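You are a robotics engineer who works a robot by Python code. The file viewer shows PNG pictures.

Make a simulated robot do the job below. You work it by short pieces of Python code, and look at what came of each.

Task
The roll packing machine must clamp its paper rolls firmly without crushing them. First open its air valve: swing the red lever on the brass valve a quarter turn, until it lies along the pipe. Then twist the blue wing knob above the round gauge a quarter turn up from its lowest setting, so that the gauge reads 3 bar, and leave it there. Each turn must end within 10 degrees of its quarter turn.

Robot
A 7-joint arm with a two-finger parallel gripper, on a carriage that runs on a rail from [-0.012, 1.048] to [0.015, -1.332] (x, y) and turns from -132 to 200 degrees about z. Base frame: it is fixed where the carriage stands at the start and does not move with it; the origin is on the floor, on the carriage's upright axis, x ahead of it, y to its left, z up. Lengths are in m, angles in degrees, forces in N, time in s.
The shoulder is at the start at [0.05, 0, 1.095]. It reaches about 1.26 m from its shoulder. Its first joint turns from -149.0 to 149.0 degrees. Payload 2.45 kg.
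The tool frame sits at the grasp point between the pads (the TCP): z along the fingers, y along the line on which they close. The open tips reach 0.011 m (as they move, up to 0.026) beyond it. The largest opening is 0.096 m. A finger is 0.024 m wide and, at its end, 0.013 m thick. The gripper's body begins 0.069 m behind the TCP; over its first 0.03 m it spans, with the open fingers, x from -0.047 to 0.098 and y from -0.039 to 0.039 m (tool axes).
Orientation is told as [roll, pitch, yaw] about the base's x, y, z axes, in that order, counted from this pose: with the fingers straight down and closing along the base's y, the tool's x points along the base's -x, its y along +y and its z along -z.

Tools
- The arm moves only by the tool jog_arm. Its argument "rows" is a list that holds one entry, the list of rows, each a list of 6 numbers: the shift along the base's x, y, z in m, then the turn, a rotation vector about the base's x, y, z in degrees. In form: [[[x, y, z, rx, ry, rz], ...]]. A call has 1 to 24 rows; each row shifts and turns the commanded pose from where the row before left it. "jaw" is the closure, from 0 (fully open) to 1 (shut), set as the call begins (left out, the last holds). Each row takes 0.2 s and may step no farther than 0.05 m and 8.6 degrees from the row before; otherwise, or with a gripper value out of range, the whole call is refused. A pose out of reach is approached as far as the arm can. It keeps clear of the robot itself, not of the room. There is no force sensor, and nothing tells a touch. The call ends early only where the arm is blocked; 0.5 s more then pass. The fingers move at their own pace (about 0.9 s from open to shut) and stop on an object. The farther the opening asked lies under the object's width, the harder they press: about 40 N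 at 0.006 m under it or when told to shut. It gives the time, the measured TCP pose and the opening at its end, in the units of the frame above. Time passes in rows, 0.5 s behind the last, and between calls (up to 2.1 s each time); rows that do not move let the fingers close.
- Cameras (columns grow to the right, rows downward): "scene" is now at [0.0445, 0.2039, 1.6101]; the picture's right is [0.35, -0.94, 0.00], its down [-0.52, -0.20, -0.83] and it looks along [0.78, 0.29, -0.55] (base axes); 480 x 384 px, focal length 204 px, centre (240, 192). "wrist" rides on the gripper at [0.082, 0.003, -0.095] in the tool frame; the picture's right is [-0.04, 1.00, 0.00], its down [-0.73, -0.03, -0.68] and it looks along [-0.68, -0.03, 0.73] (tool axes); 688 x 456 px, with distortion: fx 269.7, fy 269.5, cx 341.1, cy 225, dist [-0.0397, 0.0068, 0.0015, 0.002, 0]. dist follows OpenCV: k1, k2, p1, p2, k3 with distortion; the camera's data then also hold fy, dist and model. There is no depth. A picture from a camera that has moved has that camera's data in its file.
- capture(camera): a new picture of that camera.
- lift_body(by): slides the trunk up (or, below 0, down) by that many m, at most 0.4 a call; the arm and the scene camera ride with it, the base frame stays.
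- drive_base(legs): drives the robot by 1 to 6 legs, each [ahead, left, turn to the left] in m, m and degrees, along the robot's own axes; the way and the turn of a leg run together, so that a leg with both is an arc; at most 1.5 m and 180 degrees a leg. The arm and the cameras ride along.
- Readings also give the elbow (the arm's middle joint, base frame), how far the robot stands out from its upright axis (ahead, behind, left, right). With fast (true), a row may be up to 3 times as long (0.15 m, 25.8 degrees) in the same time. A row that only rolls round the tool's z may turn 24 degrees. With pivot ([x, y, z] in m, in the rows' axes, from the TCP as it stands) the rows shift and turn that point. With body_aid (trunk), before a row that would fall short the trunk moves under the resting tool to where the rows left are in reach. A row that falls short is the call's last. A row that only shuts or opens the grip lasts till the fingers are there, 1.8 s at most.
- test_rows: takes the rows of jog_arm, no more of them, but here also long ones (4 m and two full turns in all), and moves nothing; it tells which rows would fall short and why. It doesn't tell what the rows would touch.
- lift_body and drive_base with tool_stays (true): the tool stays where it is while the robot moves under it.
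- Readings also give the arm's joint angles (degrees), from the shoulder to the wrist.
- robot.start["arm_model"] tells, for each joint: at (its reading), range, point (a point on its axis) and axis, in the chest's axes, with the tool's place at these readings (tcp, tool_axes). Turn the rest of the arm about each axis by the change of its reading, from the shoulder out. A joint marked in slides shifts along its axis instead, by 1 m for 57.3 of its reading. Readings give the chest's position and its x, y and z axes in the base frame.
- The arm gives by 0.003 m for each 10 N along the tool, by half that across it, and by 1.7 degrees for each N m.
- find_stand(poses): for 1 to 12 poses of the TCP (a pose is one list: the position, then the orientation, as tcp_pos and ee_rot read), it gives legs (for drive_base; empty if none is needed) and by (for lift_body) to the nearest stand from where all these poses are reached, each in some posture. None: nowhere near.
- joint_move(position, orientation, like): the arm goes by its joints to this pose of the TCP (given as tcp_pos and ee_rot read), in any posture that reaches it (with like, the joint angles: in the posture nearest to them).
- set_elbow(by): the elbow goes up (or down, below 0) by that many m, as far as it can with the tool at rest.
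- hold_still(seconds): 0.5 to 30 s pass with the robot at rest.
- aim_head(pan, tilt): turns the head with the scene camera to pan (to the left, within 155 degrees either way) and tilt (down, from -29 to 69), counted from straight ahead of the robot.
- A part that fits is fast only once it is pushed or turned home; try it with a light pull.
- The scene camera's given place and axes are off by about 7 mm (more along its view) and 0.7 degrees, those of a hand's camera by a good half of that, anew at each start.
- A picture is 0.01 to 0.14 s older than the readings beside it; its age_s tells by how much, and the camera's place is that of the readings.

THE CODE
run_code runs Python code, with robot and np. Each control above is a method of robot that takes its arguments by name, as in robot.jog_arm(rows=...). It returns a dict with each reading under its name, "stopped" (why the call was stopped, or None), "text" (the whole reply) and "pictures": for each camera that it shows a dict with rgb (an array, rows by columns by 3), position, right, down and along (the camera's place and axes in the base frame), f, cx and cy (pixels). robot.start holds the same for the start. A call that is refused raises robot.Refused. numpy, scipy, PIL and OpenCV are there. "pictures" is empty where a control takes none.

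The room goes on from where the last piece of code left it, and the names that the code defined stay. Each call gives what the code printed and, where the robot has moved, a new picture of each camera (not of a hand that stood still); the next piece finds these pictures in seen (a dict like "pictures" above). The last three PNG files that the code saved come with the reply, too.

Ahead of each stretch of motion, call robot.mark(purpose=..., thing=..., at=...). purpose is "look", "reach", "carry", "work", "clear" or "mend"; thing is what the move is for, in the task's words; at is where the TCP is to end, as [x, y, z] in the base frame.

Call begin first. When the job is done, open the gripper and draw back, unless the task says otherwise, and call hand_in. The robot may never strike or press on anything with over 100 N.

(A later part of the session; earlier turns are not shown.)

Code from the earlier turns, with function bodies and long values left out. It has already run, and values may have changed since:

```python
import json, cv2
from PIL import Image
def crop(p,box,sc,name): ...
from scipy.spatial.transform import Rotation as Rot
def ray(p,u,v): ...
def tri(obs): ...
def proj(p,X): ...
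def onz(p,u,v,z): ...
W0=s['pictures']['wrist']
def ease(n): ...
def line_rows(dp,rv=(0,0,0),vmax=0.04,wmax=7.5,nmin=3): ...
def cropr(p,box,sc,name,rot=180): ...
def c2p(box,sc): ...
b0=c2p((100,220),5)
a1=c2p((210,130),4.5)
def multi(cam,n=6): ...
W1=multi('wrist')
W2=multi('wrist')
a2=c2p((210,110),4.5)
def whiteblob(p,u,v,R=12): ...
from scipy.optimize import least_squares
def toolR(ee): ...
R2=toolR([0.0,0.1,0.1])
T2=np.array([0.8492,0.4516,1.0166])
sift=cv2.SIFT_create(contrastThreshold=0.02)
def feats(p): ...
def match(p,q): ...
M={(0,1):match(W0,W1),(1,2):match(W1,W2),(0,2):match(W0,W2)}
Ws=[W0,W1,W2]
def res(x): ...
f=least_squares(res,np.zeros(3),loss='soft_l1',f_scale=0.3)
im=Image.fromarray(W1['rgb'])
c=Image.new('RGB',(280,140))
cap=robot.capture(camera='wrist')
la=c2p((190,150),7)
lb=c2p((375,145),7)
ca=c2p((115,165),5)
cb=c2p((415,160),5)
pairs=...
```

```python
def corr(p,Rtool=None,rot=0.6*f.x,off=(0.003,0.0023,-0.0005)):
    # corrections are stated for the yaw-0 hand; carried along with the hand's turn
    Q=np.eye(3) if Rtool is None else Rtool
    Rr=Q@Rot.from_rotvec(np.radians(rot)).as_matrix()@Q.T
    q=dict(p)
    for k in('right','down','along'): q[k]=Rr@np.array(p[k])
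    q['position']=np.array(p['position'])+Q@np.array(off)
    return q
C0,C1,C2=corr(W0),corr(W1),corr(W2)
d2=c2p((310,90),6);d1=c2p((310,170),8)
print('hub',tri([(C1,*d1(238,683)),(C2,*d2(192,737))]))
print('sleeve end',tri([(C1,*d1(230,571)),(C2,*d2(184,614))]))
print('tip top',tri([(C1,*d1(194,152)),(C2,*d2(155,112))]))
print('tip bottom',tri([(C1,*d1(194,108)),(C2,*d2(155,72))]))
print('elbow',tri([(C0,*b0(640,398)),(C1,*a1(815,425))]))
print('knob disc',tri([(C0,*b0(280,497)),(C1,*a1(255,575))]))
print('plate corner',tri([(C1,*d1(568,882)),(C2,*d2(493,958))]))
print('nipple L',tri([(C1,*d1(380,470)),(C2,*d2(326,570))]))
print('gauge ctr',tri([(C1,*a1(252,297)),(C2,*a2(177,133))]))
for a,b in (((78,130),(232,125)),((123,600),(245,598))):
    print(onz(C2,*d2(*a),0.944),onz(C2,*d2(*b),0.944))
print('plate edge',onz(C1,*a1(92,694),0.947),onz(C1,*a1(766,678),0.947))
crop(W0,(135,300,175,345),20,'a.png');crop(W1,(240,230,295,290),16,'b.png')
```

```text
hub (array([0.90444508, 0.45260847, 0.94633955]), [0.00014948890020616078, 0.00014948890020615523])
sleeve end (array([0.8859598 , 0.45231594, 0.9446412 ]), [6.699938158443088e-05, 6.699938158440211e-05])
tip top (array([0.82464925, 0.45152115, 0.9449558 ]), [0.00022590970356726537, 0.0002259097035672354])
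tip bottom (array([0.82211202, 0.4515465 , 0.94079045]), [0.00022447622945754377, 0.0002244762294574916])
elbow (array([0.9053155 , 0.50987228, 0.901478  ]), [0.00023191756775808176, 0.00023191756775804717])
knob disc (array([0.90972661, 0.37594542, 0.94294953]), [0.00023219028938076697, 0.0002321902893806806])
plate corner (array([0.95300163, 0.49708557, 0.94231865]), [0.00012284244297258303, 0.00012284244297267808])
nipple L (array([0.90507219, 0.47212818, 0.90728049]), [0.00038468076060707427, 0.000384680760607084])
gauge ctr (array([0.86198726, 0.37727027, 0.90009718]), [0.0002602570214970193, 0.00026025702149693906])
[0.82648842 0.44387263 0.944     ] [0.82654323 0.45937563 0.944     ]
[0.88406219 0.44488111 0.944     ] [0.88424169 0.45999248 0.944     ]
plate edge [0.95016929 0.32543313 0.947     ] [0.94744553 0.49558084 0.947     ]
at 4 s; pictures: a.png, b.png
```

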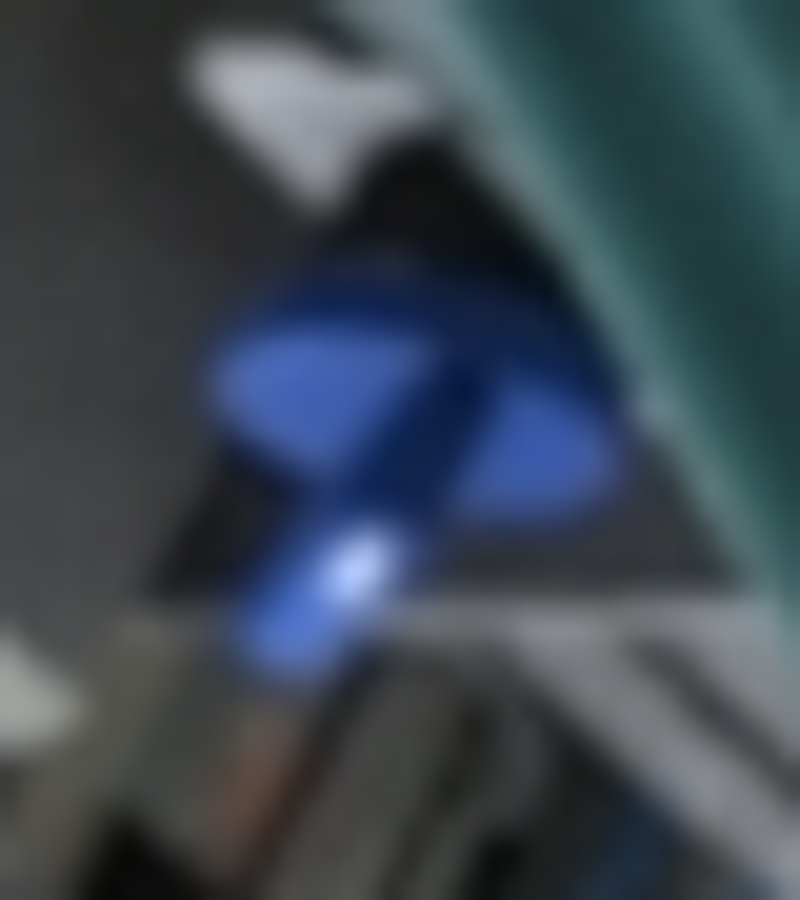

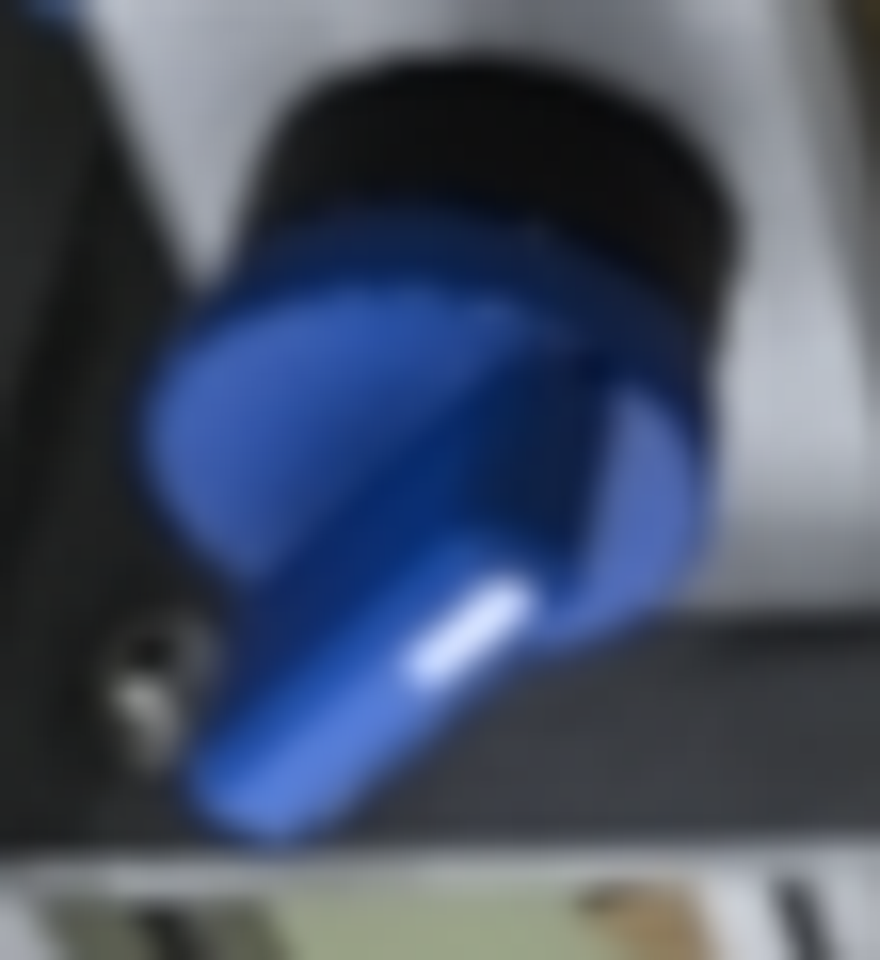

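```python
meas=np.array([0.849,0.4514,1.0158])
tgt=np.array([0.845,0.452,0.949])
r=robot.jog_arm(rows=[line_rows(tgt-meas,(0,0,0.6),vmax=0.025,nmin=4)],jaw=0.55)
print(r['text'])
W3=multi('wrist'); print(W3['position'])
Q3=Rot.from_euler('xyz',r['ee_rot'],degrees=True).as_matrix()
C3=corr(W3,Q3)
print(proj(C3,[[0.905,0.4526,0.946],[0.845,0.452,0.945]]))
crop(W3,(200,60,480,340),3.5,'a.png')
```

```text
clock: 5.8
tcp_pos: [0.8464, 0.4518, 0.9509]
ee_rot: [0.0, 0.1, 0.5]
grip_width: 0.0437
joint angles: [-29.6, 94.4, 12.7, 13.7, 0.1, -94.5, 29.1]
elbow: [0.7603, 0.401, 1.1574]
joints allow a turn about the tool's z of: [140.0, -200.0]
trunk travel left (down, up): [-0.6, 0.11]
robot x, y, heading: [-0.0008, 0.0026, -0.0]
stands out: [0.898, 0.218, 1.259, 1.543]
chest position: [-0.0001, -0.0006, 1.0949]
chest axes: [[1.0, 0.0, 0.0], [0.0, 1.0, 0.0], [0.0, 0.0, 1.0]]
head pan, tilt: [20.7, 33.5]
[0.7651 0.4556 1.0457]
[[339.86735148 280.37718168]
 [334.64619017 201.82746254]]
at 6 s; pictures: scene, wrist, a.png
```

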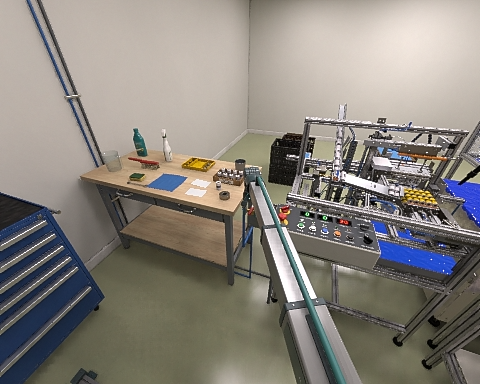

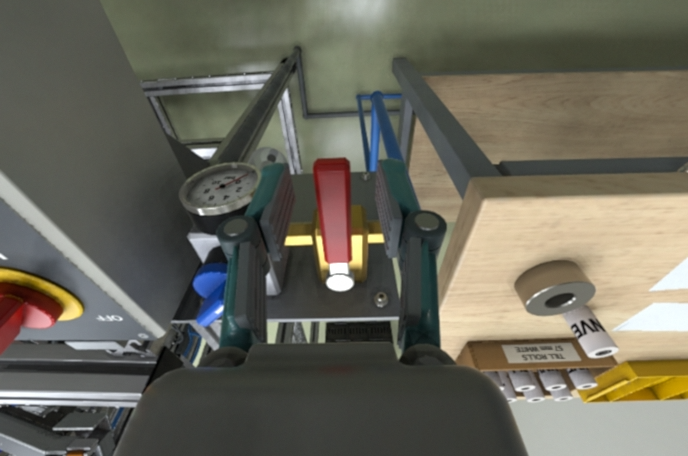

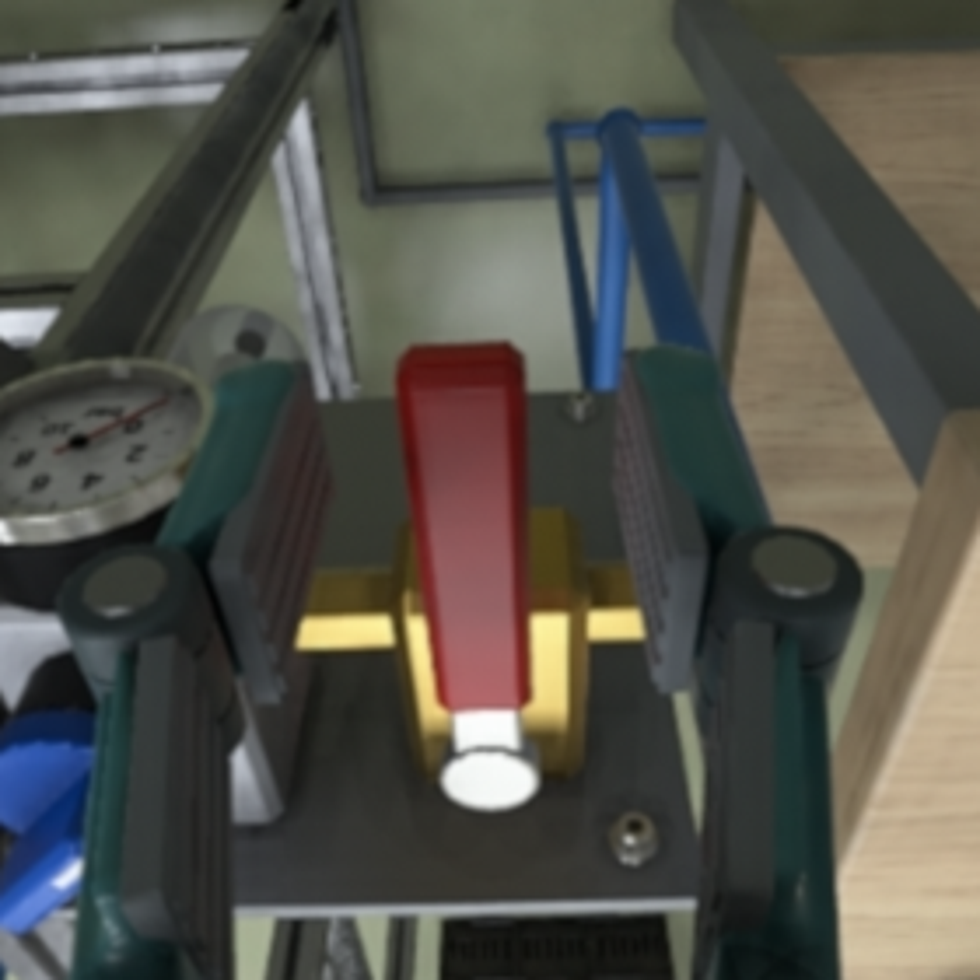

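```python
a3=c2p((200,60),3.5)
print('hub',tri([(C1,*d1(238,683)),(C2,*d2(192,737)),(C3,*a3(490,778))]))
r=robot.jog_arm(rows=[[[0,0,0,0,0,0]]],jaw=0.89)
print(r['text'])
W4=multi('wrist'); print(W4['position'])
crop(W4,(200,60,480,340),3.5,'a.png')
```

```text
hub (array([0.90212562, 0.45267421, 0.94889479]), [0.0004167095589340831, 0.00023699229561034807, 0.00026482766965796556])
clock: 7.6
tcp_pos: [0.8466, 0.4522, 0.9506]
ee_rot: [0.0, 0.1, 0.6]
grip_width: 0.0151
joint angles: [-29.6, 94.4, 12.7, 13.7, 0.1, -94.5, 29.1]
elbow: [0.7629, 0.4025, 1.1586]
joints allow a turn about the tool's z of: [140.0, -200.0]
trunk travel left (down, up): [-0.6, 0.11]
robot x, y, heading: [-0.0008, 0.0026, -0.0]
stands out: [0.898, 0.219, 1.259, 1.543]
chest position: [0.0, -0.0005, 1.0949]
chest axes: [[1.0, 0.0, -0.0001], [0.0, 1.0, -0.0001], [0.0001, 0.0001, 1.0]]
head pan, tilt: [20.7, 33.5]
[0.7653 0.456  1.0454]
at 8 s; pictures: scene, wrist, a.png
```

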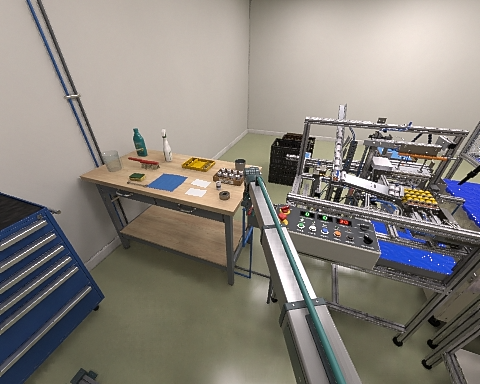

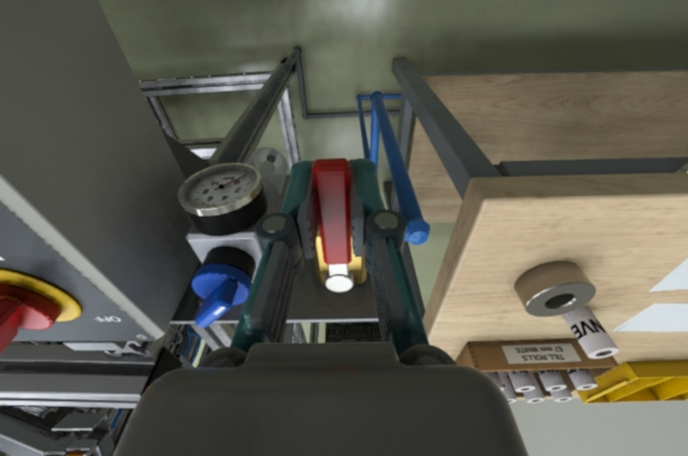

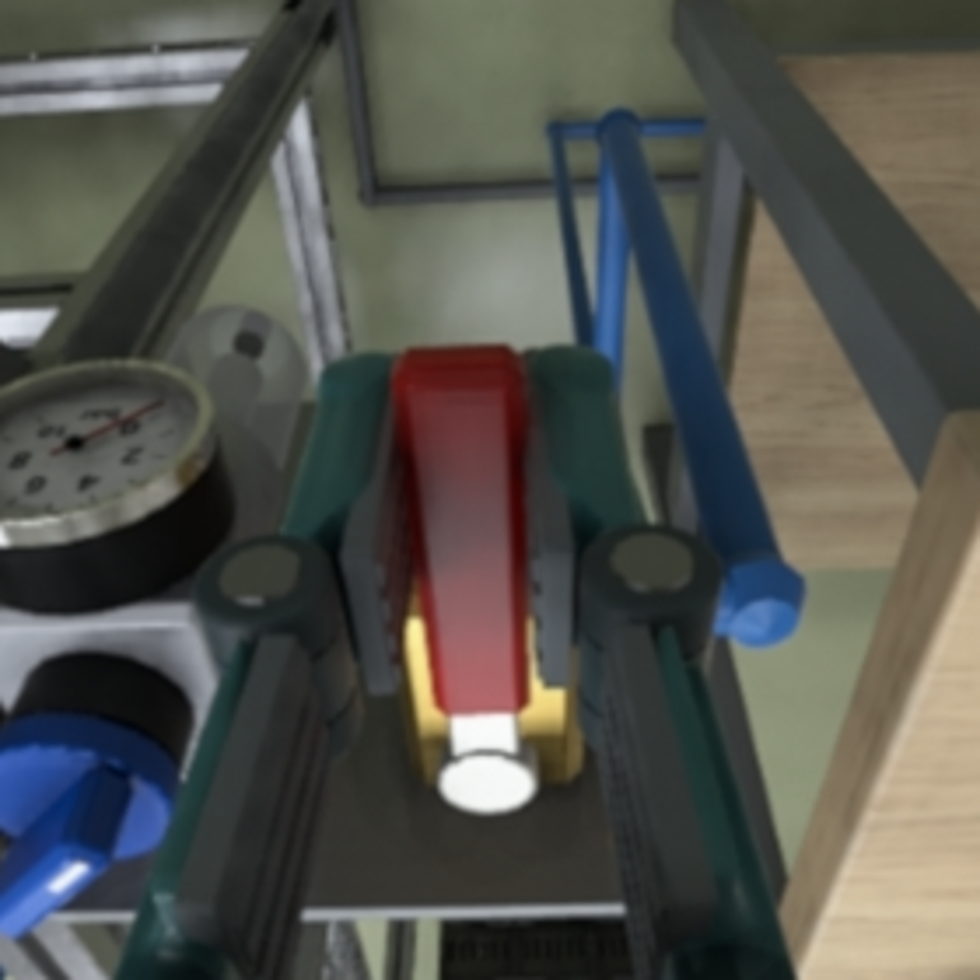

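```python
hub=np.array([0.904,0.4527,0.9506])
tcp=np.array([0.8470,0.4522,0.9506])
robot.mark(purpose="work",thing="red lever on the brass valve",at=[0.9035,0.5097,0.9506])
rows=[[0,0,0,0,0,-a] for a in (2,4,6,6,6,4,2)]
r=robot.jog_arm(rows=[rows],pivot=list(map(float,hub-tcp)))
print(r['text'])
W5=multi('wrist'); print(W5['position'])
crop(W5,(200,60,480,340),3.5,'a.png')
```

```text
clock: 9.5
tcp_pos: [0.8542, 0.4829, 0.9503]
ee_rot: [0.3, 0.2, -28.2]
grip_width: 0.0158
joint angles: [-30.9, 94.3, 13.3, 14.2, 0.4, -94.2, 59.1]
elbow: [0.7668, 0.4285, 1.1584]
joints allow a turn about the tool's z of: [110.0, -230.0]
trunk travel left (down, up): [-0.6, 0.11]
robot x, y, heading: [-0.0008, 0.0026, -0.0]
stands out: [0.905, 0.219, 1.259, 1.543]
chest position: [0.0, -0.0001, 1.0949]
chest axes: [[1.0, 0.0001, -0.0001], [-0.0001, 1.0, -0.0005], [0.0001, 0.0005, 1.0]]
head pan, tilt: [20.7, 33.5]
[0.7847 0.5252 1.044 ]
at 9 s; pictures: scene, wrist, a.png
```

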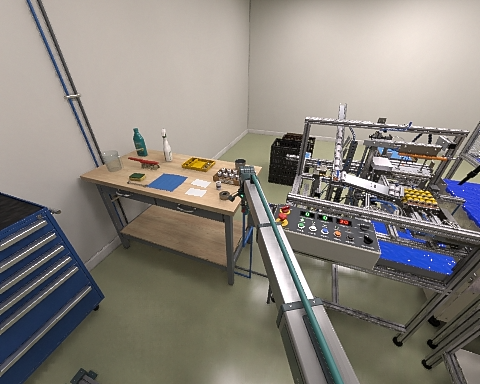

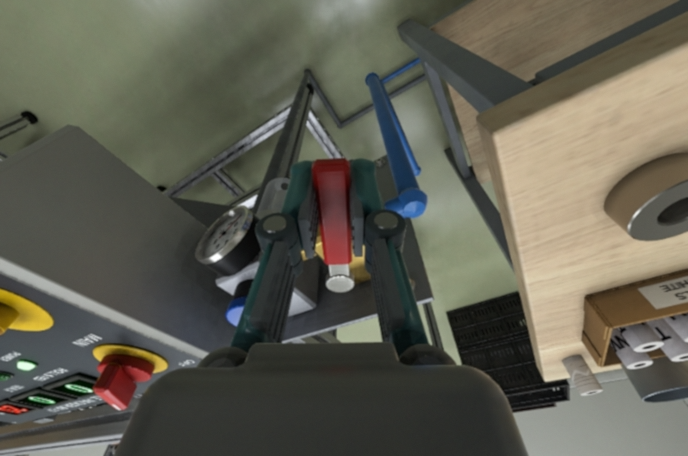

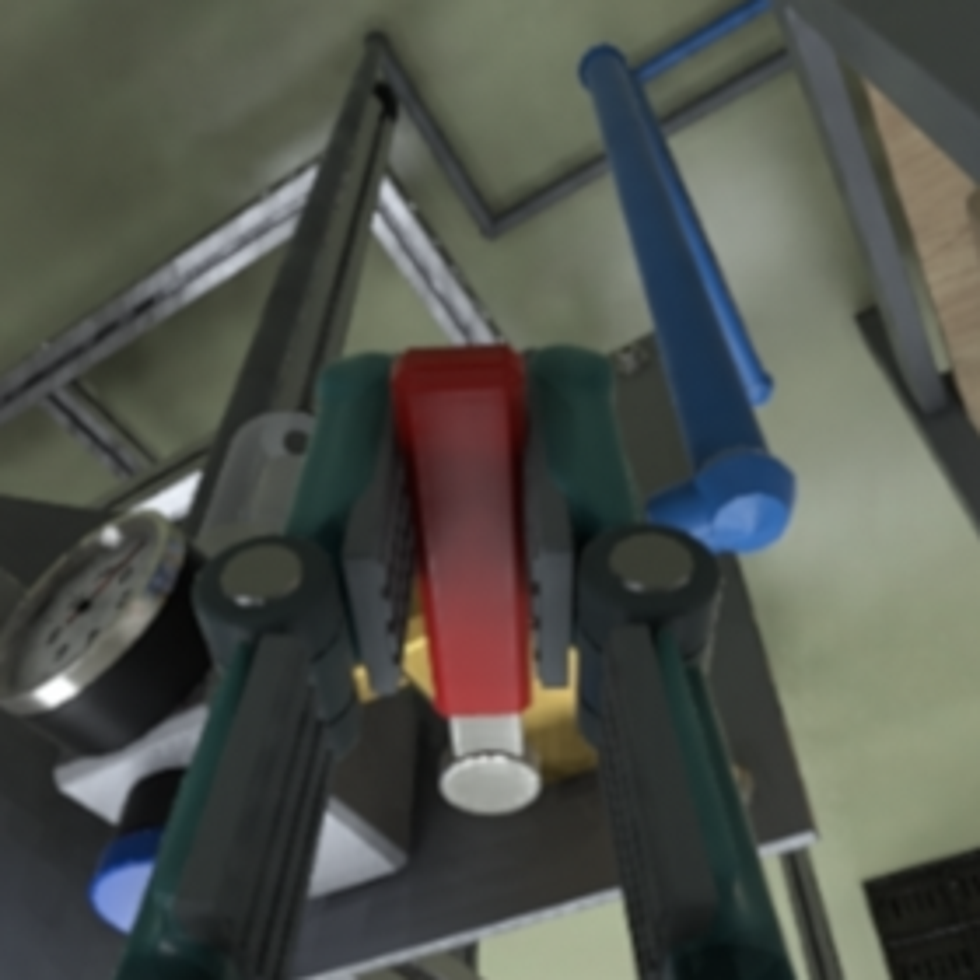

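```python
hub=np.array([0.909,0.453,0.9506]); p0=np.array([0.8468,0.4522,0.9506])
Rz=lambda a:Rot.from_euler('z',a,degrees=True).as_matrix()
h_old=np.array([0.904,0.4527,0.9506])-np.array([0.0002,0,0])
prev=h_old+Rz(-30)@(p0-h_old); ang=-30; rows=[]
for a in (2,4,6,7,7,7,7,7,6,4,2.5,1):
    ang-=a; p=hub+Rz(ang)@(p0-hub); rows.append(list(map(float,p-prev))+[0,0,-a]); prev=p
print(ang,prev)
robot.mark(purpose="work",thing="red lever on the brass valve",at=list(map(float,prev)))
r=robot.jog_arm(rows=[rows])
print(r['text'])
W6=multi('wrist'); print(W6['position'])
crop(W6,(200,60,480,340),3.5,'a.png')
```

```text
-90.5 [0.90874282 0.51520461 0.9506    ]
clock: 12.2
tcp_pos: [0.9079, 0.5169, 0.9498]
ee_rot: [0.1, 0.3, -88.6]
grip_width: 0.0158
joint angles: [-31.0, 94.1, 15.1, 16.0, 0.2, -93.8, 119.6]
elbow: [0.8219, 0.4651, 1.1568]
joints allow a turn about the tool's z of: [50.0, -290.0]
trunk travel left (down, up): [-0.6, 0.11]
robot x, y, heading: [-0.0008, 0.0026, -0.0]
stands out: [0.959, 0.219, 1.259, 1.543]
chest position: [0.0002, -0.0001, 1.0949]
chest axes: [[1.0, 0.0001, -0.0003], [-0.0001, 1.0, -0.0005], [0.0003, 0.0005, 1.0]]
head pan, tilt: [20.7, 33.5]
[0.9095 0.5989 1.0448]
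at 12 s; pictures: scene, wrist, a.png
```

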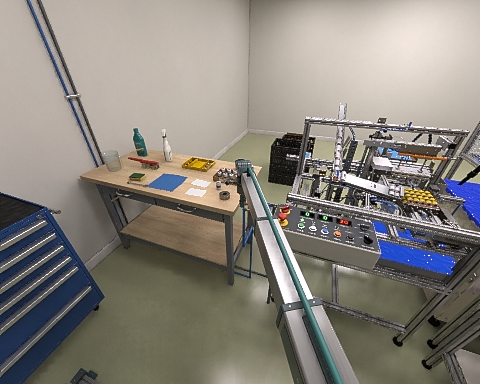

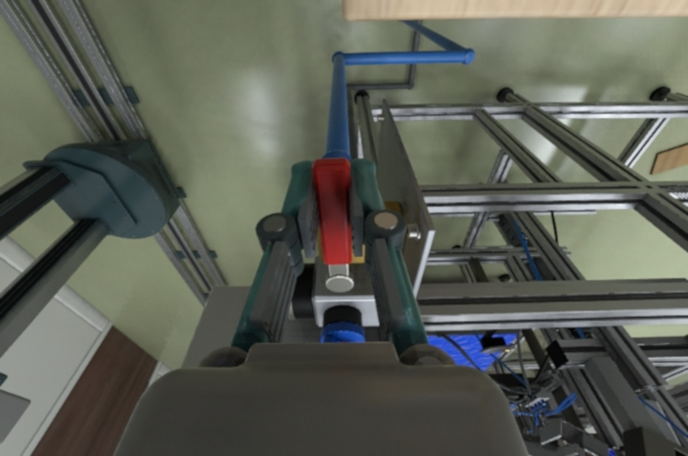

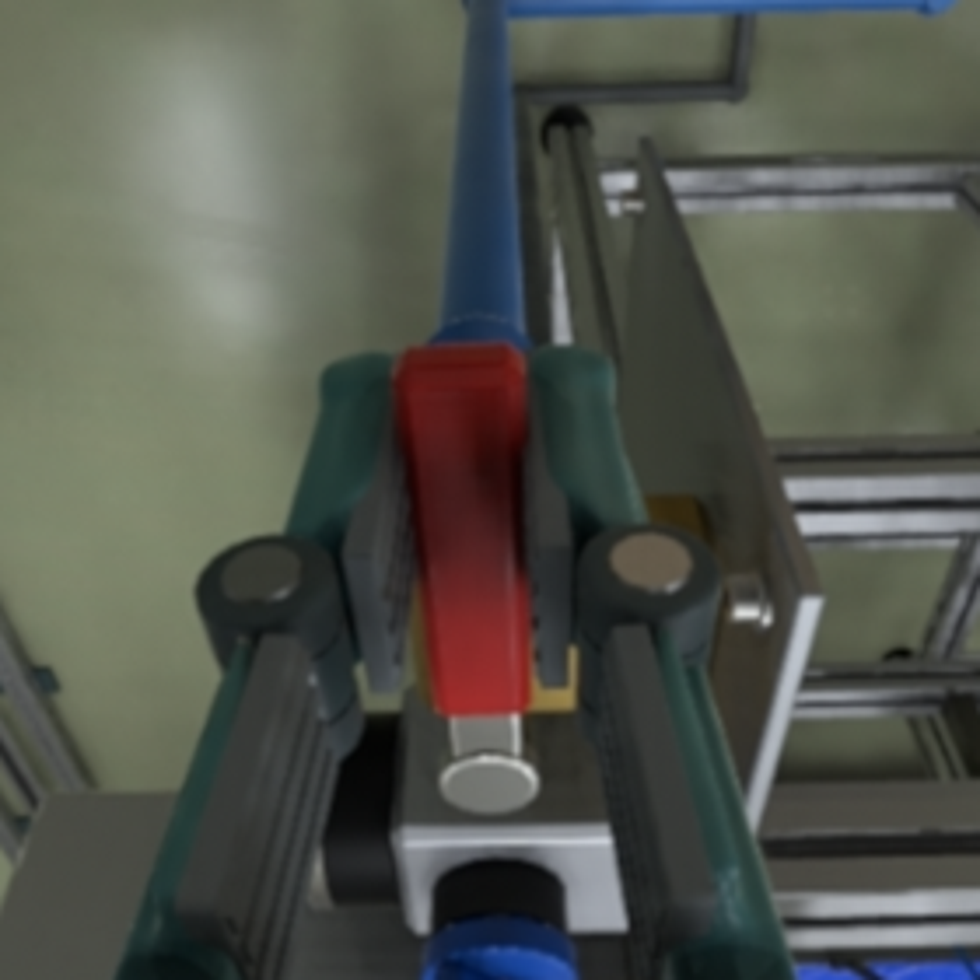

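```python
crop(W4,(170,225,270,345),8,'a.png');crop(W6,(300,280,390,350),11,'b.png');crop(W5,(195,240,295,340),9,'c.png')
```

```text
at 12 s; pictures: a.png, b.png, c.png
```

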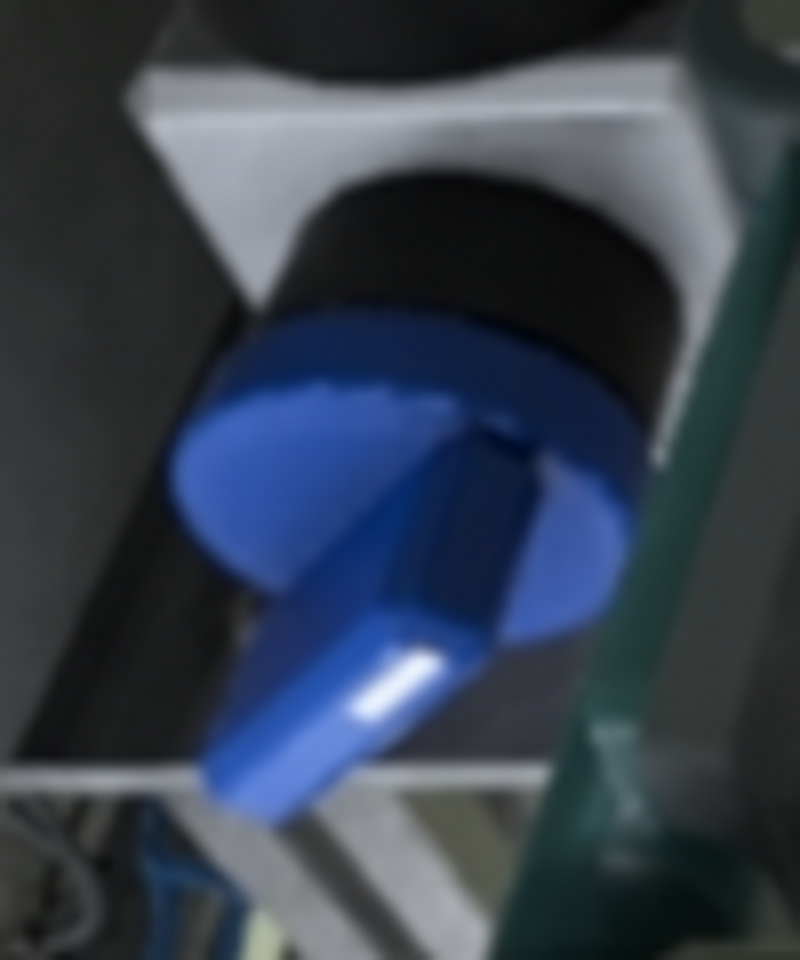

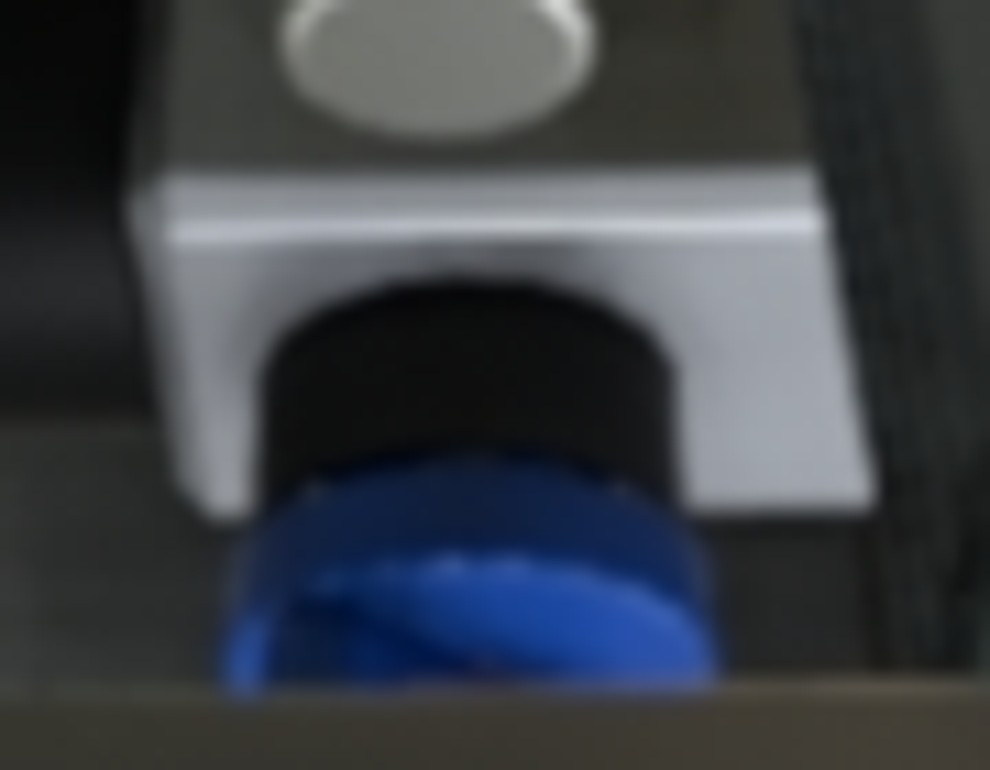

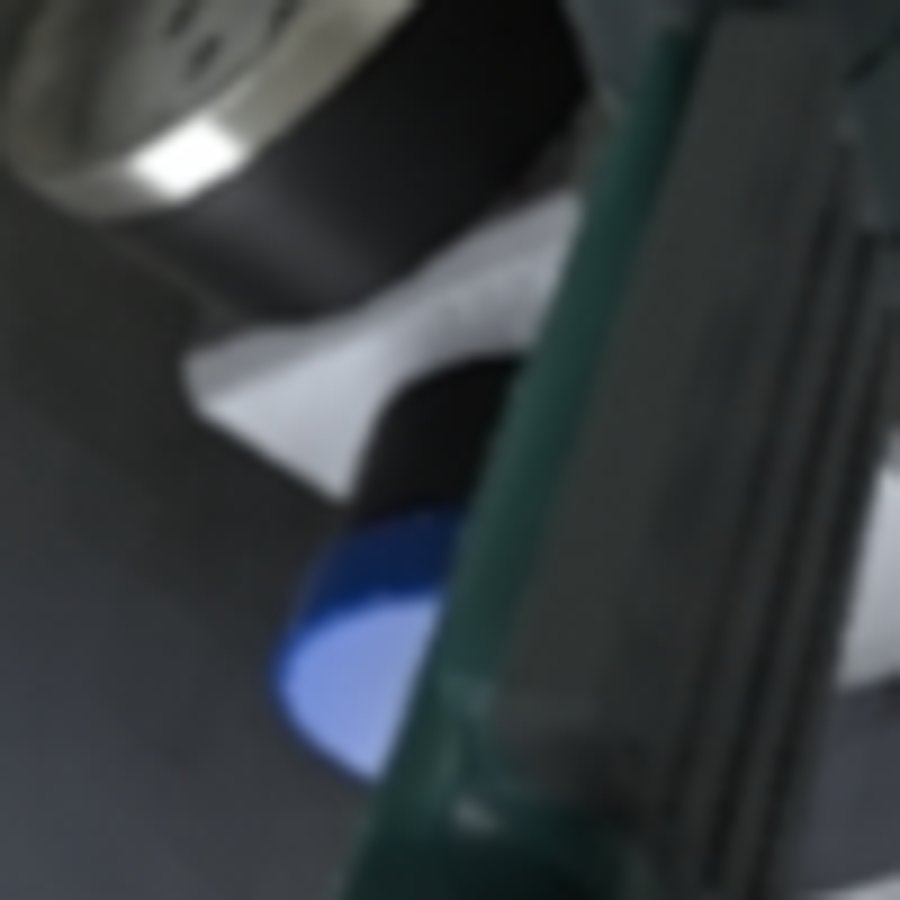

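```python
k0=c2p((135,300),20);k1=c2p((240,230),16);k4=c2p((170,225),8);k5=c2p((195,240),9);k6=c2p((300,280),11)
Ws=[W0,W1,W2,W3,W4,W5,W6]
tracks={
'hub':{1:d1(238,683),2:d2(192,737),3:a3(490,778),4:a3(487,782),5:a3(490,783),6:a3(489,784)},
'plate':{1:d1(568,882),2:d2(493,958),5:a3(812,832),6:a3(800,597)},
'gauge':{1:a1(252,297),2:a2(177,133),3:a3(79,441),4:a3(74,442),5:a3(84,606)},
'elbowtop':{0:b0(640,398),1:a1(815,425),4:a3(762,602),5:a3(745,500)},
'mark':{0:k0(358,572),1:k1(470,630),4:k4(398,685)},
'reg':{4:k4(148,118),5:k5(195,405),6:k6(215,518)},
}
nman=len(tracks)
def match2(p,q,tol=0.02):
    k1_,d1_=feats(p);k2_,d2_=feats(q)
    m=cv2.BFMatcher().knnMatch(d1_,d2_,k=2);out=[]
    for a,b in m:
        if a.distance<0.72*b.distance:
            u=k1_[a.queryIdx];v=k2_[a.trainIdx]
            if np.linalg.norm(u-v)<4: continue
            X,e=tri([(p,*u),(q,*v)]);dist=np.linalg.norm(X-p['position'])
            if e[0]/dist<tol and 0.12<(X-p['position'])@p['along']<1.6: out.append((u,v))
    return out
rng=np.random.default_rng(0)
for i,j in ((0,1),(1,2),(2,3),(1,4),(2,4),(4,5),(3,5),(5,6),(4,6),(2,5)):
    ms=match2(Ws[i],Ws[j]);print(i,j,len(ms),end='; ')
    for n in rng.permutation(len(ms))[:25]: tracks[f'{i}{j}_{n}']={i:tuple(ms[n][0]),j:tuple(ms[n][1])}
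def camc(p,m,dv=np.zeros(6)):
    B=np.stack([p['right'],p['down'],p['along']],1); U,_,Vt=np.linalg.svd(B);B=U@Vt
    B2=Rot.from_rotvec(np.radians(dv[3:])).as_matrix()@B@Rot.from_rotvec(np.radians(m[3:6])).as_matrix()
    q=dict(p);q['right'],q['down'],q['along']=B2.T;q['position']=np.array(p['position'])+B@m[:3]/1000+dv[:3]/1000
    return q
def norm_xy(p,u,v):
    K=np.array([[p['f'],0,p['cx']],[0,p['fy'],p['cy']],[0,0,1.]])
    return np.r_[cv2.undistortPoints(np.array([[[u,v]]],float),K,np.array(p['dist'],float))[0,0],1]
TN={n:{i:norm_xy(Ws[i],*uv) for i,uv in t.items()} for n,t in tracks.items()}
def ba(x,ret=False):
    Cs=[camc(Ws[i],x[:6],x[6+6*i:12+6*i]) for i in range(len(Ws))]
    Bs=[np.stack([c['right'],c['down'],c['along']],1) for c in Cs]
    o=[];P={}
    for k,(n,t) in enumerate(TN.items()):
        A=np.zeros((3,3));b=np.zeros(3)
        for i,xy in t.items():
            d=Bs[i]@xy;d/=np.linalg.norm(d);Mx=np.eye(3)-np.outer(d,d);A+=Mx;b+=Mx@Cs[i]['position']
        X=np.linalg.solve(A,b);P[n]=X
        for i,xy in t.items():
            c=Bs[i].T@(X-Cs[i]['position']);o+=list(270*(c[:2]/c[2]-xy[:2])/(0.4 if k<nman else 0.5))
    if ret: return Cs,P,np.array(o)
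    pr=list(x[:3]/4)+list(x[3:6]/0.5)
    for i in range(len(Ws)): pr+=list(x[6+6*i:9+6*i]/0.8)+list(x[9+6*i:12+6*i]/0.15)
    return np.r_[o,pr]
fb=least_squares(ba,np.zeros(6+6*len(Ws)),loss='soft_l1',f_scale=1.5,max_nfev=25)
print();print('mount',fb.x[:6].round(2));print(fb.x[6:].reshape(-1,6).round(2))
Cs,P,o=ba(fb.x,True)
for n in list(P)[:nman]: print(n,P[n].round(4))
print(np.median(abs(o)), o[:50].round(1))
print('offset yaw0',(camc(W2,fb.x[:6])['position']-W2['position']).round(4))
```

```text
0 1 35; 1 2 132; 2 3 110; 1 4 62; 2 4 101; 4 5 21; 3 5 24; 5 6 3; 4 6 4; 2 5 17; 
mount [ 3.91  3.49  3.06  0.08  0.02 -0.77]
[[-0.2   0.2  -1.79 -0.07 -0.01 -0.3 ]
 [ 0.91  0.53  1.82 -0.02  0.15 -0.09]
 [ 1.33 -0.03  0.09 -0.   -0.04  0.06]
 [-0.49 -0.02  0.    0.17  0.04  0.07]
 [-0.33  0.03 -1.25  0.07 -0.03  0.04]
 [-1.86 -0.55  0.55 -0.01 -0.25  0.12]
 [ 0.38 -0.17  0.27  0.08  0.95  0.03]]
hub [0.9094 0.455  0.9462]
plate [0.9551 0.4998 0.945 ]
gauge [0.8665 0.379  0.9009]
elbowtop [0.9077 0.512  0.9029]
mark [0.9048 0.3877 0.9671]
reg [0.8891 0.3588 0.9264]
0.2983531655992189 [-0.1 -1.3  0.   0.3 -0.3  0.7  0.8  1.4 -0.7  0.2  0.1 -0.7 -0.8 -0.3
  1.2  0.4 -0.3 -0.6  0.4  0.6  0.6 -0.2 -1.  -0.3 -0.2 -0.3  0.5  0.3
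  0.3  0.4  0.1  0.  -1.2 -1.1  1.3  1.3  0.6  0.1  0.4  0.6 -0.1 -0.7
 -1.1 -0.7 -0.  -0.8  0.7 -0.3  0.1  0.9]
offset yaw0 [0.0048 0.0037 0.0001]
at 12 s; pictures: none, as the robot has not moved
```

```python
tracks={n:t for k,(n,t) in enumerate(tracks.items()) if k<nman or 6 not in t}
man={n:t for k,(n,t) in enumerate(tracks.items()) if k<nman}
man['elbowlow']={0:(260,205),1:(369,119),4:a3(619,127),5:a3(602,66),6:(338.5,58.5)}
auto={n:t for k,(n,t) in enumerate(tracks.items()) if k>=nman}
def errs(t,Cs):
    X,_=tri([(Cs[i],*uv) for i,uv in t.items()]);return max(np.linalg.norm(proj(Cs[i],X)[0]-np.array(uv)) for i,uv in t.items())
auto={n:t for n,t in auto.items() if errs(t,Cs)<1.0}
tracks={**man,**auto};nman=len(man)
TN={n:{i:norm_xy(Ws[i],*uv) for i,uv in t.items()} for n,t in tracks.items()}
x0=fb.x.copy();x0[-6:]=0
fb=least_squares(ba,x0,loss='soft_l1',f_scale=1.5,max_nfev=25)
print('mount',fb.x[:6].round(2));print(fb.x[6:].reshape(-1,6).round(2))
Cs,P,o=ba(fb.x,True)
for n in list(P)[:nman]: print(n,P[n].round(4))
print('offset yaw0',(camc(W2,fb.x[:6])['position']-W2['position']).round(4))
rim=[(1,k1(*q)) for q in((142,440),(200,335),(400,285),(690,470),(690,570),(580,650),(200,540))]+\
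    [(4,k4(*q)) for q in((172,480),(220,410),(350,384),(590,480),(628,550),(560,632),(230,570))]+\
    [(5,k5(*q)) for q in((278,680),(320,620),(430,597),(330,755))]+\
    [(6,k6(*q)) for q in((225,665),(330,580),(470,560),(640,590),(715,665))]+\
    [(0,k0(*q)) for q in((208,385),(320,325),(620,450),(520,522),(280,460))]
def rf(x): return [ (np.linalg.norm(onz(Cs[i],*uv,x[2])[:2]-x[:2])-x[3])*1000 for i,uv in rim]
g=least_squares(rf,[0.91,0.377,0.943,0.019]);print('disc',g.x.round(4),g.fun.round(1))
zt=P['mark'][2]
for nm,c,pts in (('W4',Cs[4],[k4(432,652),k4(365,718),k4(440,622),k4(243,808)]),('W1',Cs[1],[k1(525,585),k1(412,680),k1(530,570),k1(245,825)])):
    Q=[onz(c,*q,zt) for q in pts];print(nm,np.round(Q,4))
    for a,b in((0,1),(2,3)): d=Q[b]-Q[a];print(np.degrees(np.arctan2(d[1],d[0])),np.linalg.norm(d),((Q[a]+Q[b])/2).round(4))
print('mark dir',np.degrees(np.arctan2(*(g.x[:2]-P['mark'][:2])[::-1])))
# control box edge near the knob
print('box far top corner',tri([(Cs[2],199,265),(Cs[4],163,335)]))
print('box near top corner',tri([(Cs[1],119,113),(Cs[0],68,280)]))
```

```text
mount [ 3.61  3.45  3.   -0.26  0.1  -0.12]
[[-0.07  0.08 -0.2  -0.05  0.01 -0.09]
 [ 0.53 -0.03  0.13 -0.03  0.03  0.01]
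 [ 0.93 -0.24  0.37 -0.05 -0.03  0.  ]
 [-0.43  0.27 -0.08  0.08  0.    0.04]
 [-0.38  0.42 -0.75  0.04 -0.03  0.02]
 [-0.68 -0.36  0.82  0.03 -0.04  0.09]
 [ 0.22 -0.14 -0.26  0.01  0.03 -0.05]]
hub [0.9102 0.4546 0.9469]
plate [0.9562 0.499  0.9463]
gauge [0.8668 0.3793 0.901 ]
elbowtop [0.9087 0.5119 0.9047]
mark [0.9036 0.388  0.9683]
reg [0.8894 0.3585 0.9266]
elbowlow [0.9085 0.5116 0.6026]
offset yaw0 [0.0047 0.0034 0.0001]
disc [0.9116 0.3798 0.9497 0.018 ] [ 0.1  0.1  0.6 -1.1 -0.2  0.8 -0.6 -0.5 -0.8 -0.4 -0.9 -0.8  0.2  0.3
 -0.7 -0.4 -0.6 -0.5  0.5  0.4  0.2 -0.4 -0.8  0.6  2.3  1.3  1.   0.4]
W4 [[0.8997 0.3919 0.9683]
 [0.9087 0.3839 0.9683]
 [0.8959 0.3937 0.9683]
 [0.9222 0.3695 0.9683]]
-41.6113006244746 0.011941754555548785 [0.9042 0.3879 0.9683]
-42.6453800428478 0.03578023747645437 [0.9091 0.3816 0.9683]
W1 [[0.8993 0.3921 0.9683]
 [0.9081 0.3833 0.9683]
 [0.8979 0.3927 0.9683]
 [0.9225 0.3692 0.9683]]
-44.91203862902755 0.012485322066175291 [0.9037 0.3877 0.9683]
-43.56190268080059 0.034020103648083284 [0.9102 0.381  0.9683]
mark dir -45.53078756535265
box far top corner (array([0.95928631, 0.32199704, 0.95723285]), [0.00013826796913474324, 0.00013826796913459812])
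box near top corner (array([0.75473041, 0.32841159, 0.96463297]), [0.0012378473831814191, 0.0012378473831816516])
at 12 s; pictures: none, as the robot has not moved
```

```python
robot.mark(purpose="clear",thing="red lever on the brass valve",at=[0.909,0.509,0.997])
dz=[0,0.008,0.018,0.020,0.012,0.004,0,0,0,0]
dy=np.array([0,0,0,-6,-18,-27,-30,-27,-18,-9.4])/1000
yw=[0,0,0,2,6,8,8.4,8.4,7.5,5.5]
dx=dy/dy.sum()*0.0028
rows=[[float(a),float(b),float(c),0,0,float(d)] for a,b,c,d in zip(dx,dy,dz,yw)]
r=robot.jog_arm(rows=[rows[:3]],jaw=0.6)
print(r['text'])
W7=r['pictures']['wrist']
if r['stopped'] is None:
    robot.mark(purpose="reach",thing="blue wing knob",at=[0.9115,0.3798,0.9785])
    r=robot.jog_arm(rows=[rows[3:]])
    print(r['text'])
W8=multi('wrist'); print(W8['position'])
crop(W7,(200,60,480,340),3.5,'a.png')
crop(W8,(240,90,440,290),5,'b.png')
```

```text
clock: 14.6
tcp_pos: [0.9083, 0.5124, 0.9759]
ee_rot: [0.1, 0.3, -89.7]
grip_width: 0.0383
joint angles: [-30.8, 95.5, 15.1, 16.0, 0.2, -95.2, 120.6]
elbow: [0.8229, 0.4621, 1.1813]
joints allow a turn about the tool's z of: [50.0, -290.0]
trunk travel left (down, up): [-0.6, 0.11]
robot x, y, heading: [-0.0008, 0.0026, -0.0]
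stands out: [0.958, 0.219, 1.259, 1.543]
chest position: [-0.0001, -0.0006, 1.0949]
chest axes: [[1.0, 0.0, 0.0], [0.0, 1.0, 0.0], [0.0, 0.0, 1.0]]
head pan, tilt: [20.7, 33.5]
Traceback (most recent call last):
  File "code18", line 10, in <module>
    W7=r['pictures']['wrist']
       ~~~~~~~~~~~~~^^^^^^^^^
KeyError: 'wrist'
at 15 s; pictures: scene, wrist
```

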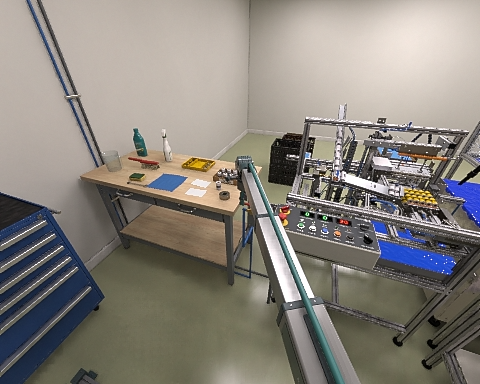

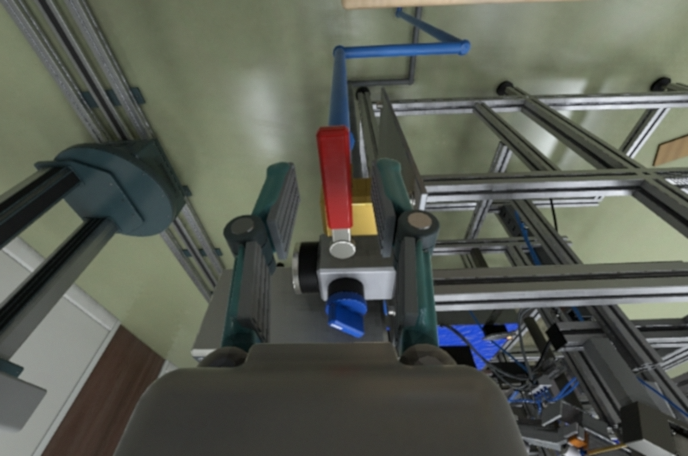

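```python
W7=multi('wrist',4)
rest=np.array(rows[3:])
rest[:,1]*= (0.3798-0.5126)/rest[:,1].sum()
rest[:,0]*= (0.9115-0.9085)/rest[:,0].sum()
robot.mark(purpose="reach",thing="blue wing knob",at=[0.9115,0.3798,0.9785])
r=robot.jog_arm(rows=[rest.tolist()])
print(r['text'])
W8=multi('wrist'); print(W8['position'])
C7=camc(W7,fb.x[:6]);C8=camc(W8,fb.x[:6])
A=onz(C7,333.5,131,0.9455);B=onz(C7,340,227.5,0.9455);print('lever dir',np.degrees(np.arctan2(*(A-B)[:2][::-1])),A,B)
crop(W8,(240,90,440,290),5,'b.png')
```

```text
clock: 16.6
tcp_pos: [0.911, 0.3814, 1.0085]
ee_rot: [0.1, -0.1, -44.2]
grip_width: 0.0383
joint angles: [-24.0, 98.0, 13.6, 14.5, -0.1, -97.8, 68.0]
elbow: [0.8195, 0.3429, 1.2133]
joints allow a turn about the tool's z of: [100.0, -240.0]
trunk travel left (down, up): [-0.6, 0.11]
robot x, y, heading: [-0.0008, 0.0026, -0.0]
stands out: [0.959, 0.219, 1.259, 1.543]
chest position: [-0.0001, -0.0006, 1.0949]
chest axes: [[1.0, 0.0, 0.0], [0.0, 1.0, 0.0], [0.0, 0.0, 1.0]]
head pan, tilt: [20.7, 33.5]
[0.8532 0.4415 1.1052]
lever dir 90.76296257029492 [0.90893727 0.53670255 0.9455    ] [0.90978749 0.4728576  0.9455    ]
at 17 s; pictures: scene, wrist, b.png
```

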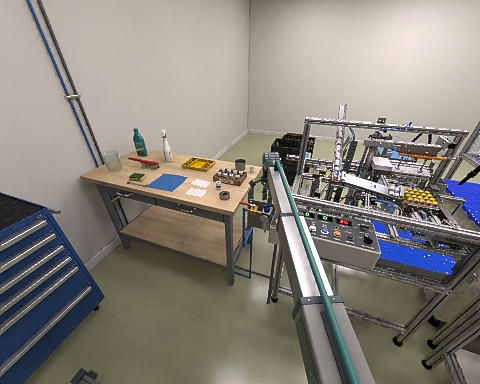

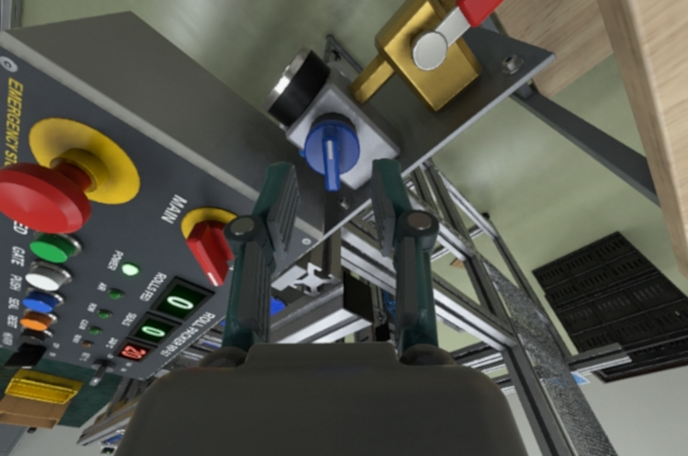

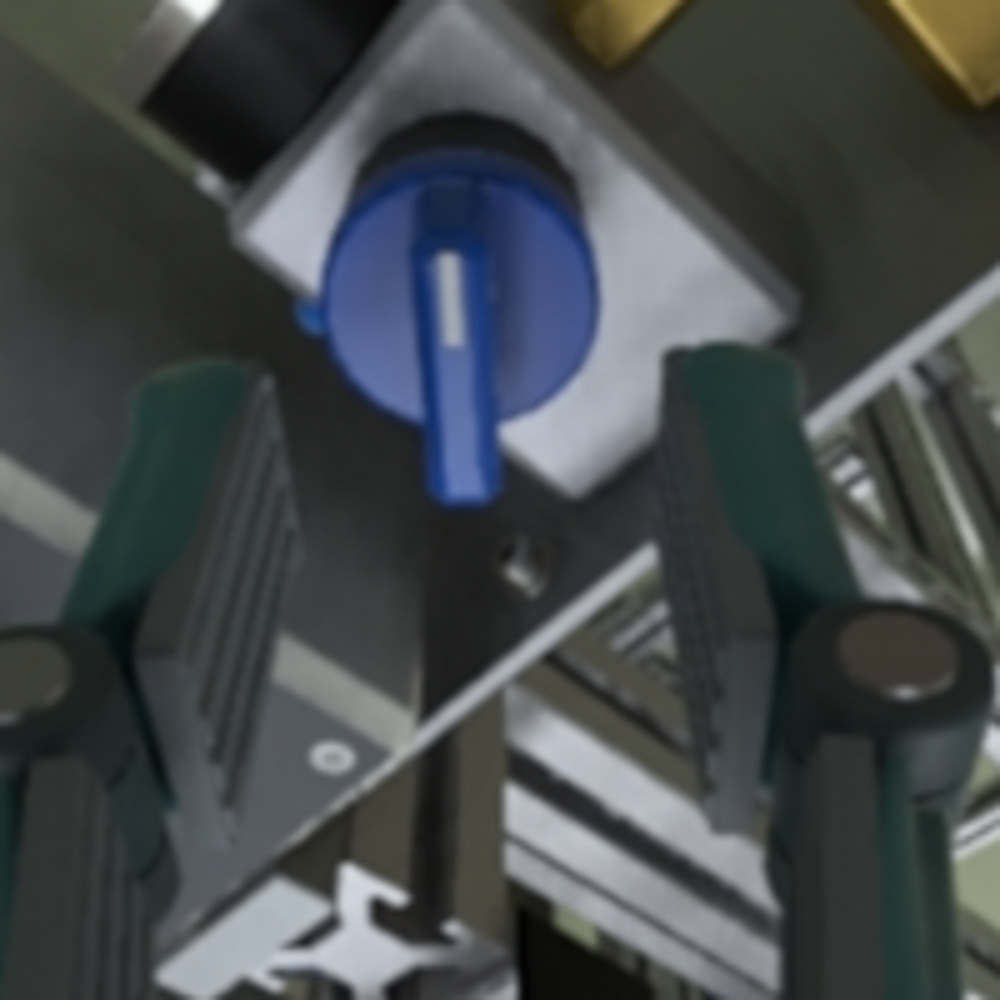

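```python
k8=c2p((240,90),5)
print('mark',tri([(Cs[1],*k1(470,630)),(Cs[4],*k4(398,685)),(C8,*k8(450,299)),(Cs[0],*k0(358,572))]))
rim8=[k8(*q) for q in((325,295),(350,220),(460,172),(570,220),(598,295),(560,385),(500,421),(420,420),(355,372))]
allc=Cs+[C7,C8]
rim2=rim+[(8,q) for q in rim8]
def rf(x): return [ (np.linalg.norm(onz(allc[i],*uv,x[2])[:2]-x[:2])-x[3])*1000 for i,uv in rim2]
g=least_squares(rf,[0.91,0.377,0.943,0.019]);print('disc',g.x.round(4),g.fun.round(1))
def rf8(x): return [ (np.linalg.norm(onz(C8,*uv,g.x[2])[:2]-x[:2])-x[2])*1000 for uv in rim8]
print(least_squares(rf8,[0.91,0.377,0.019]).x)
Q=[onz(C8,*k8(*q),0.968) for q in((449,238),(465,505),(413,260),(490,258))];print(np.round(Q,4));d=Q[1]-Q[0];print(np.degrees(np.arctan2(d[1],d[0])),(Q[0]+Q[1])/2,np.linalg.norm(Q[2]-Q[3]))
print('tcp from cam',W8['position']-Rz(-44.2)@np.array([-0.0826,0.0044,0.0947]))
print(robot.test_rows(rows=[[[0,-0.001,-0.03,0,0,0],[0,0,0,0,0,-92]]])['text'])
```

```text
mark (array([0.90412988, 0.3869904 , 0.96806595]), [0.0007038554829896703, 0.0008432322622290932, 0.001910382081147781, 0.0004642523943943842])
disc [0.9119 0.3791 0.9495 0.0179] [-0.3 -0.1  0.7 -0.4  0.5  1.3 -1.  -0.8 -1.  -0.3 -0.3 -0.1  0.8  0.2
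 -0.8 -0.4 -0.5 -0.6  0.9  0.8  0.4 -0.3 -0.9  0.4  2.1  1.7  1.5  0.4
  0.5  0.1 -1.2 -1.8 -1.9 -1.1  0.2  1.   0.5]
[0.91152962 0.37775994 0.01738386]
[[0.8988 0.3902 0.968 ]
 [0.9239 0.3655 0.968 ]
 [0.8977 0.3857 0.968 ]
 [0.9036 0.3916 0.968 ]]
-44.60902641938755 [0.91138461 0.37787278 0.968     ] 0.008369136384460433
tcp from cam [0.90934929 0.38075976 1.0105    ]
every row is in reach
at 17 s; pictures: scene, wrist
```

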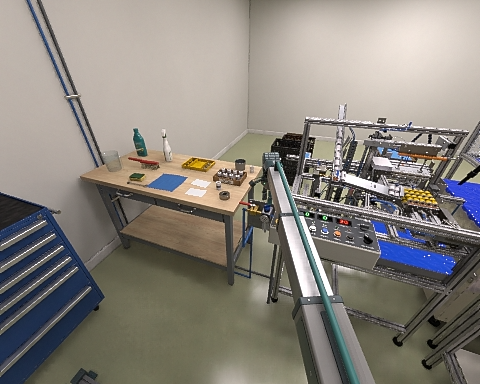

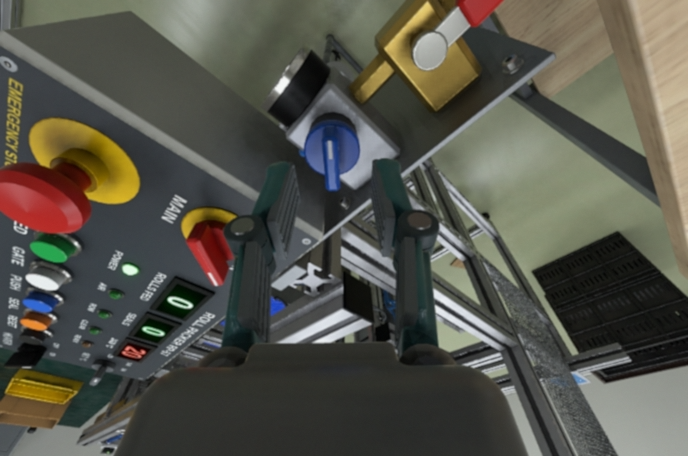

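```python
robot.mark(purpose="reach",thing="blue wing knob",at=[0.9116,0.3785,0.979])
r=robot.jog_arm(rows=[line_rows([0.0015,-0.0026,-0.031],(0,0,-0.2),vmax=0.015,nmin=3)],jaw=0.7)
print(r['text'])
W9=multi('wrist'); print(W9['position'], W9['position']-Rz(r['ee_rot'][2])@np.array([-0.0826,0.0044,0.0947]))
crop(W9,(240,110,440,310),5,'b.png')
```

```text
clock: 17.9
tcp_pos: [0.9121, 0.3779, 0.9785]
ee_rot: [0.2, -0.2, -44.0]
grip_width: 0.0282
joint angles: [-23.7, 96.1, 13.5, 14.4, -0.1, -95.9, 67.7]
elbow: [0.8221, 0.3394, 1.1855]
joints allow a turn about the tool's z of: [100.0, -240.0]
trunk travel left (down, up): [-0.6, 0.11]
robot x, y, heading: [-0.0008, 0.0026, -0.0]
stands out: [0.961, 0.219, 1.259, 1.543]
chest position: [-0.0001, -0.0006, 1.0949]
chest axes: [[1.0, 0.0, 0.0], [0.0, 1.0, 0.0], [0.0, 0.0, 1.0]]
head pan, tilt: [20.7, 33.5]
[0.8555 0.439  1.0729] [0.91186097 0.37845612 0.9782    ]
at 18 s; pictures: scene, wrist, b.png
```

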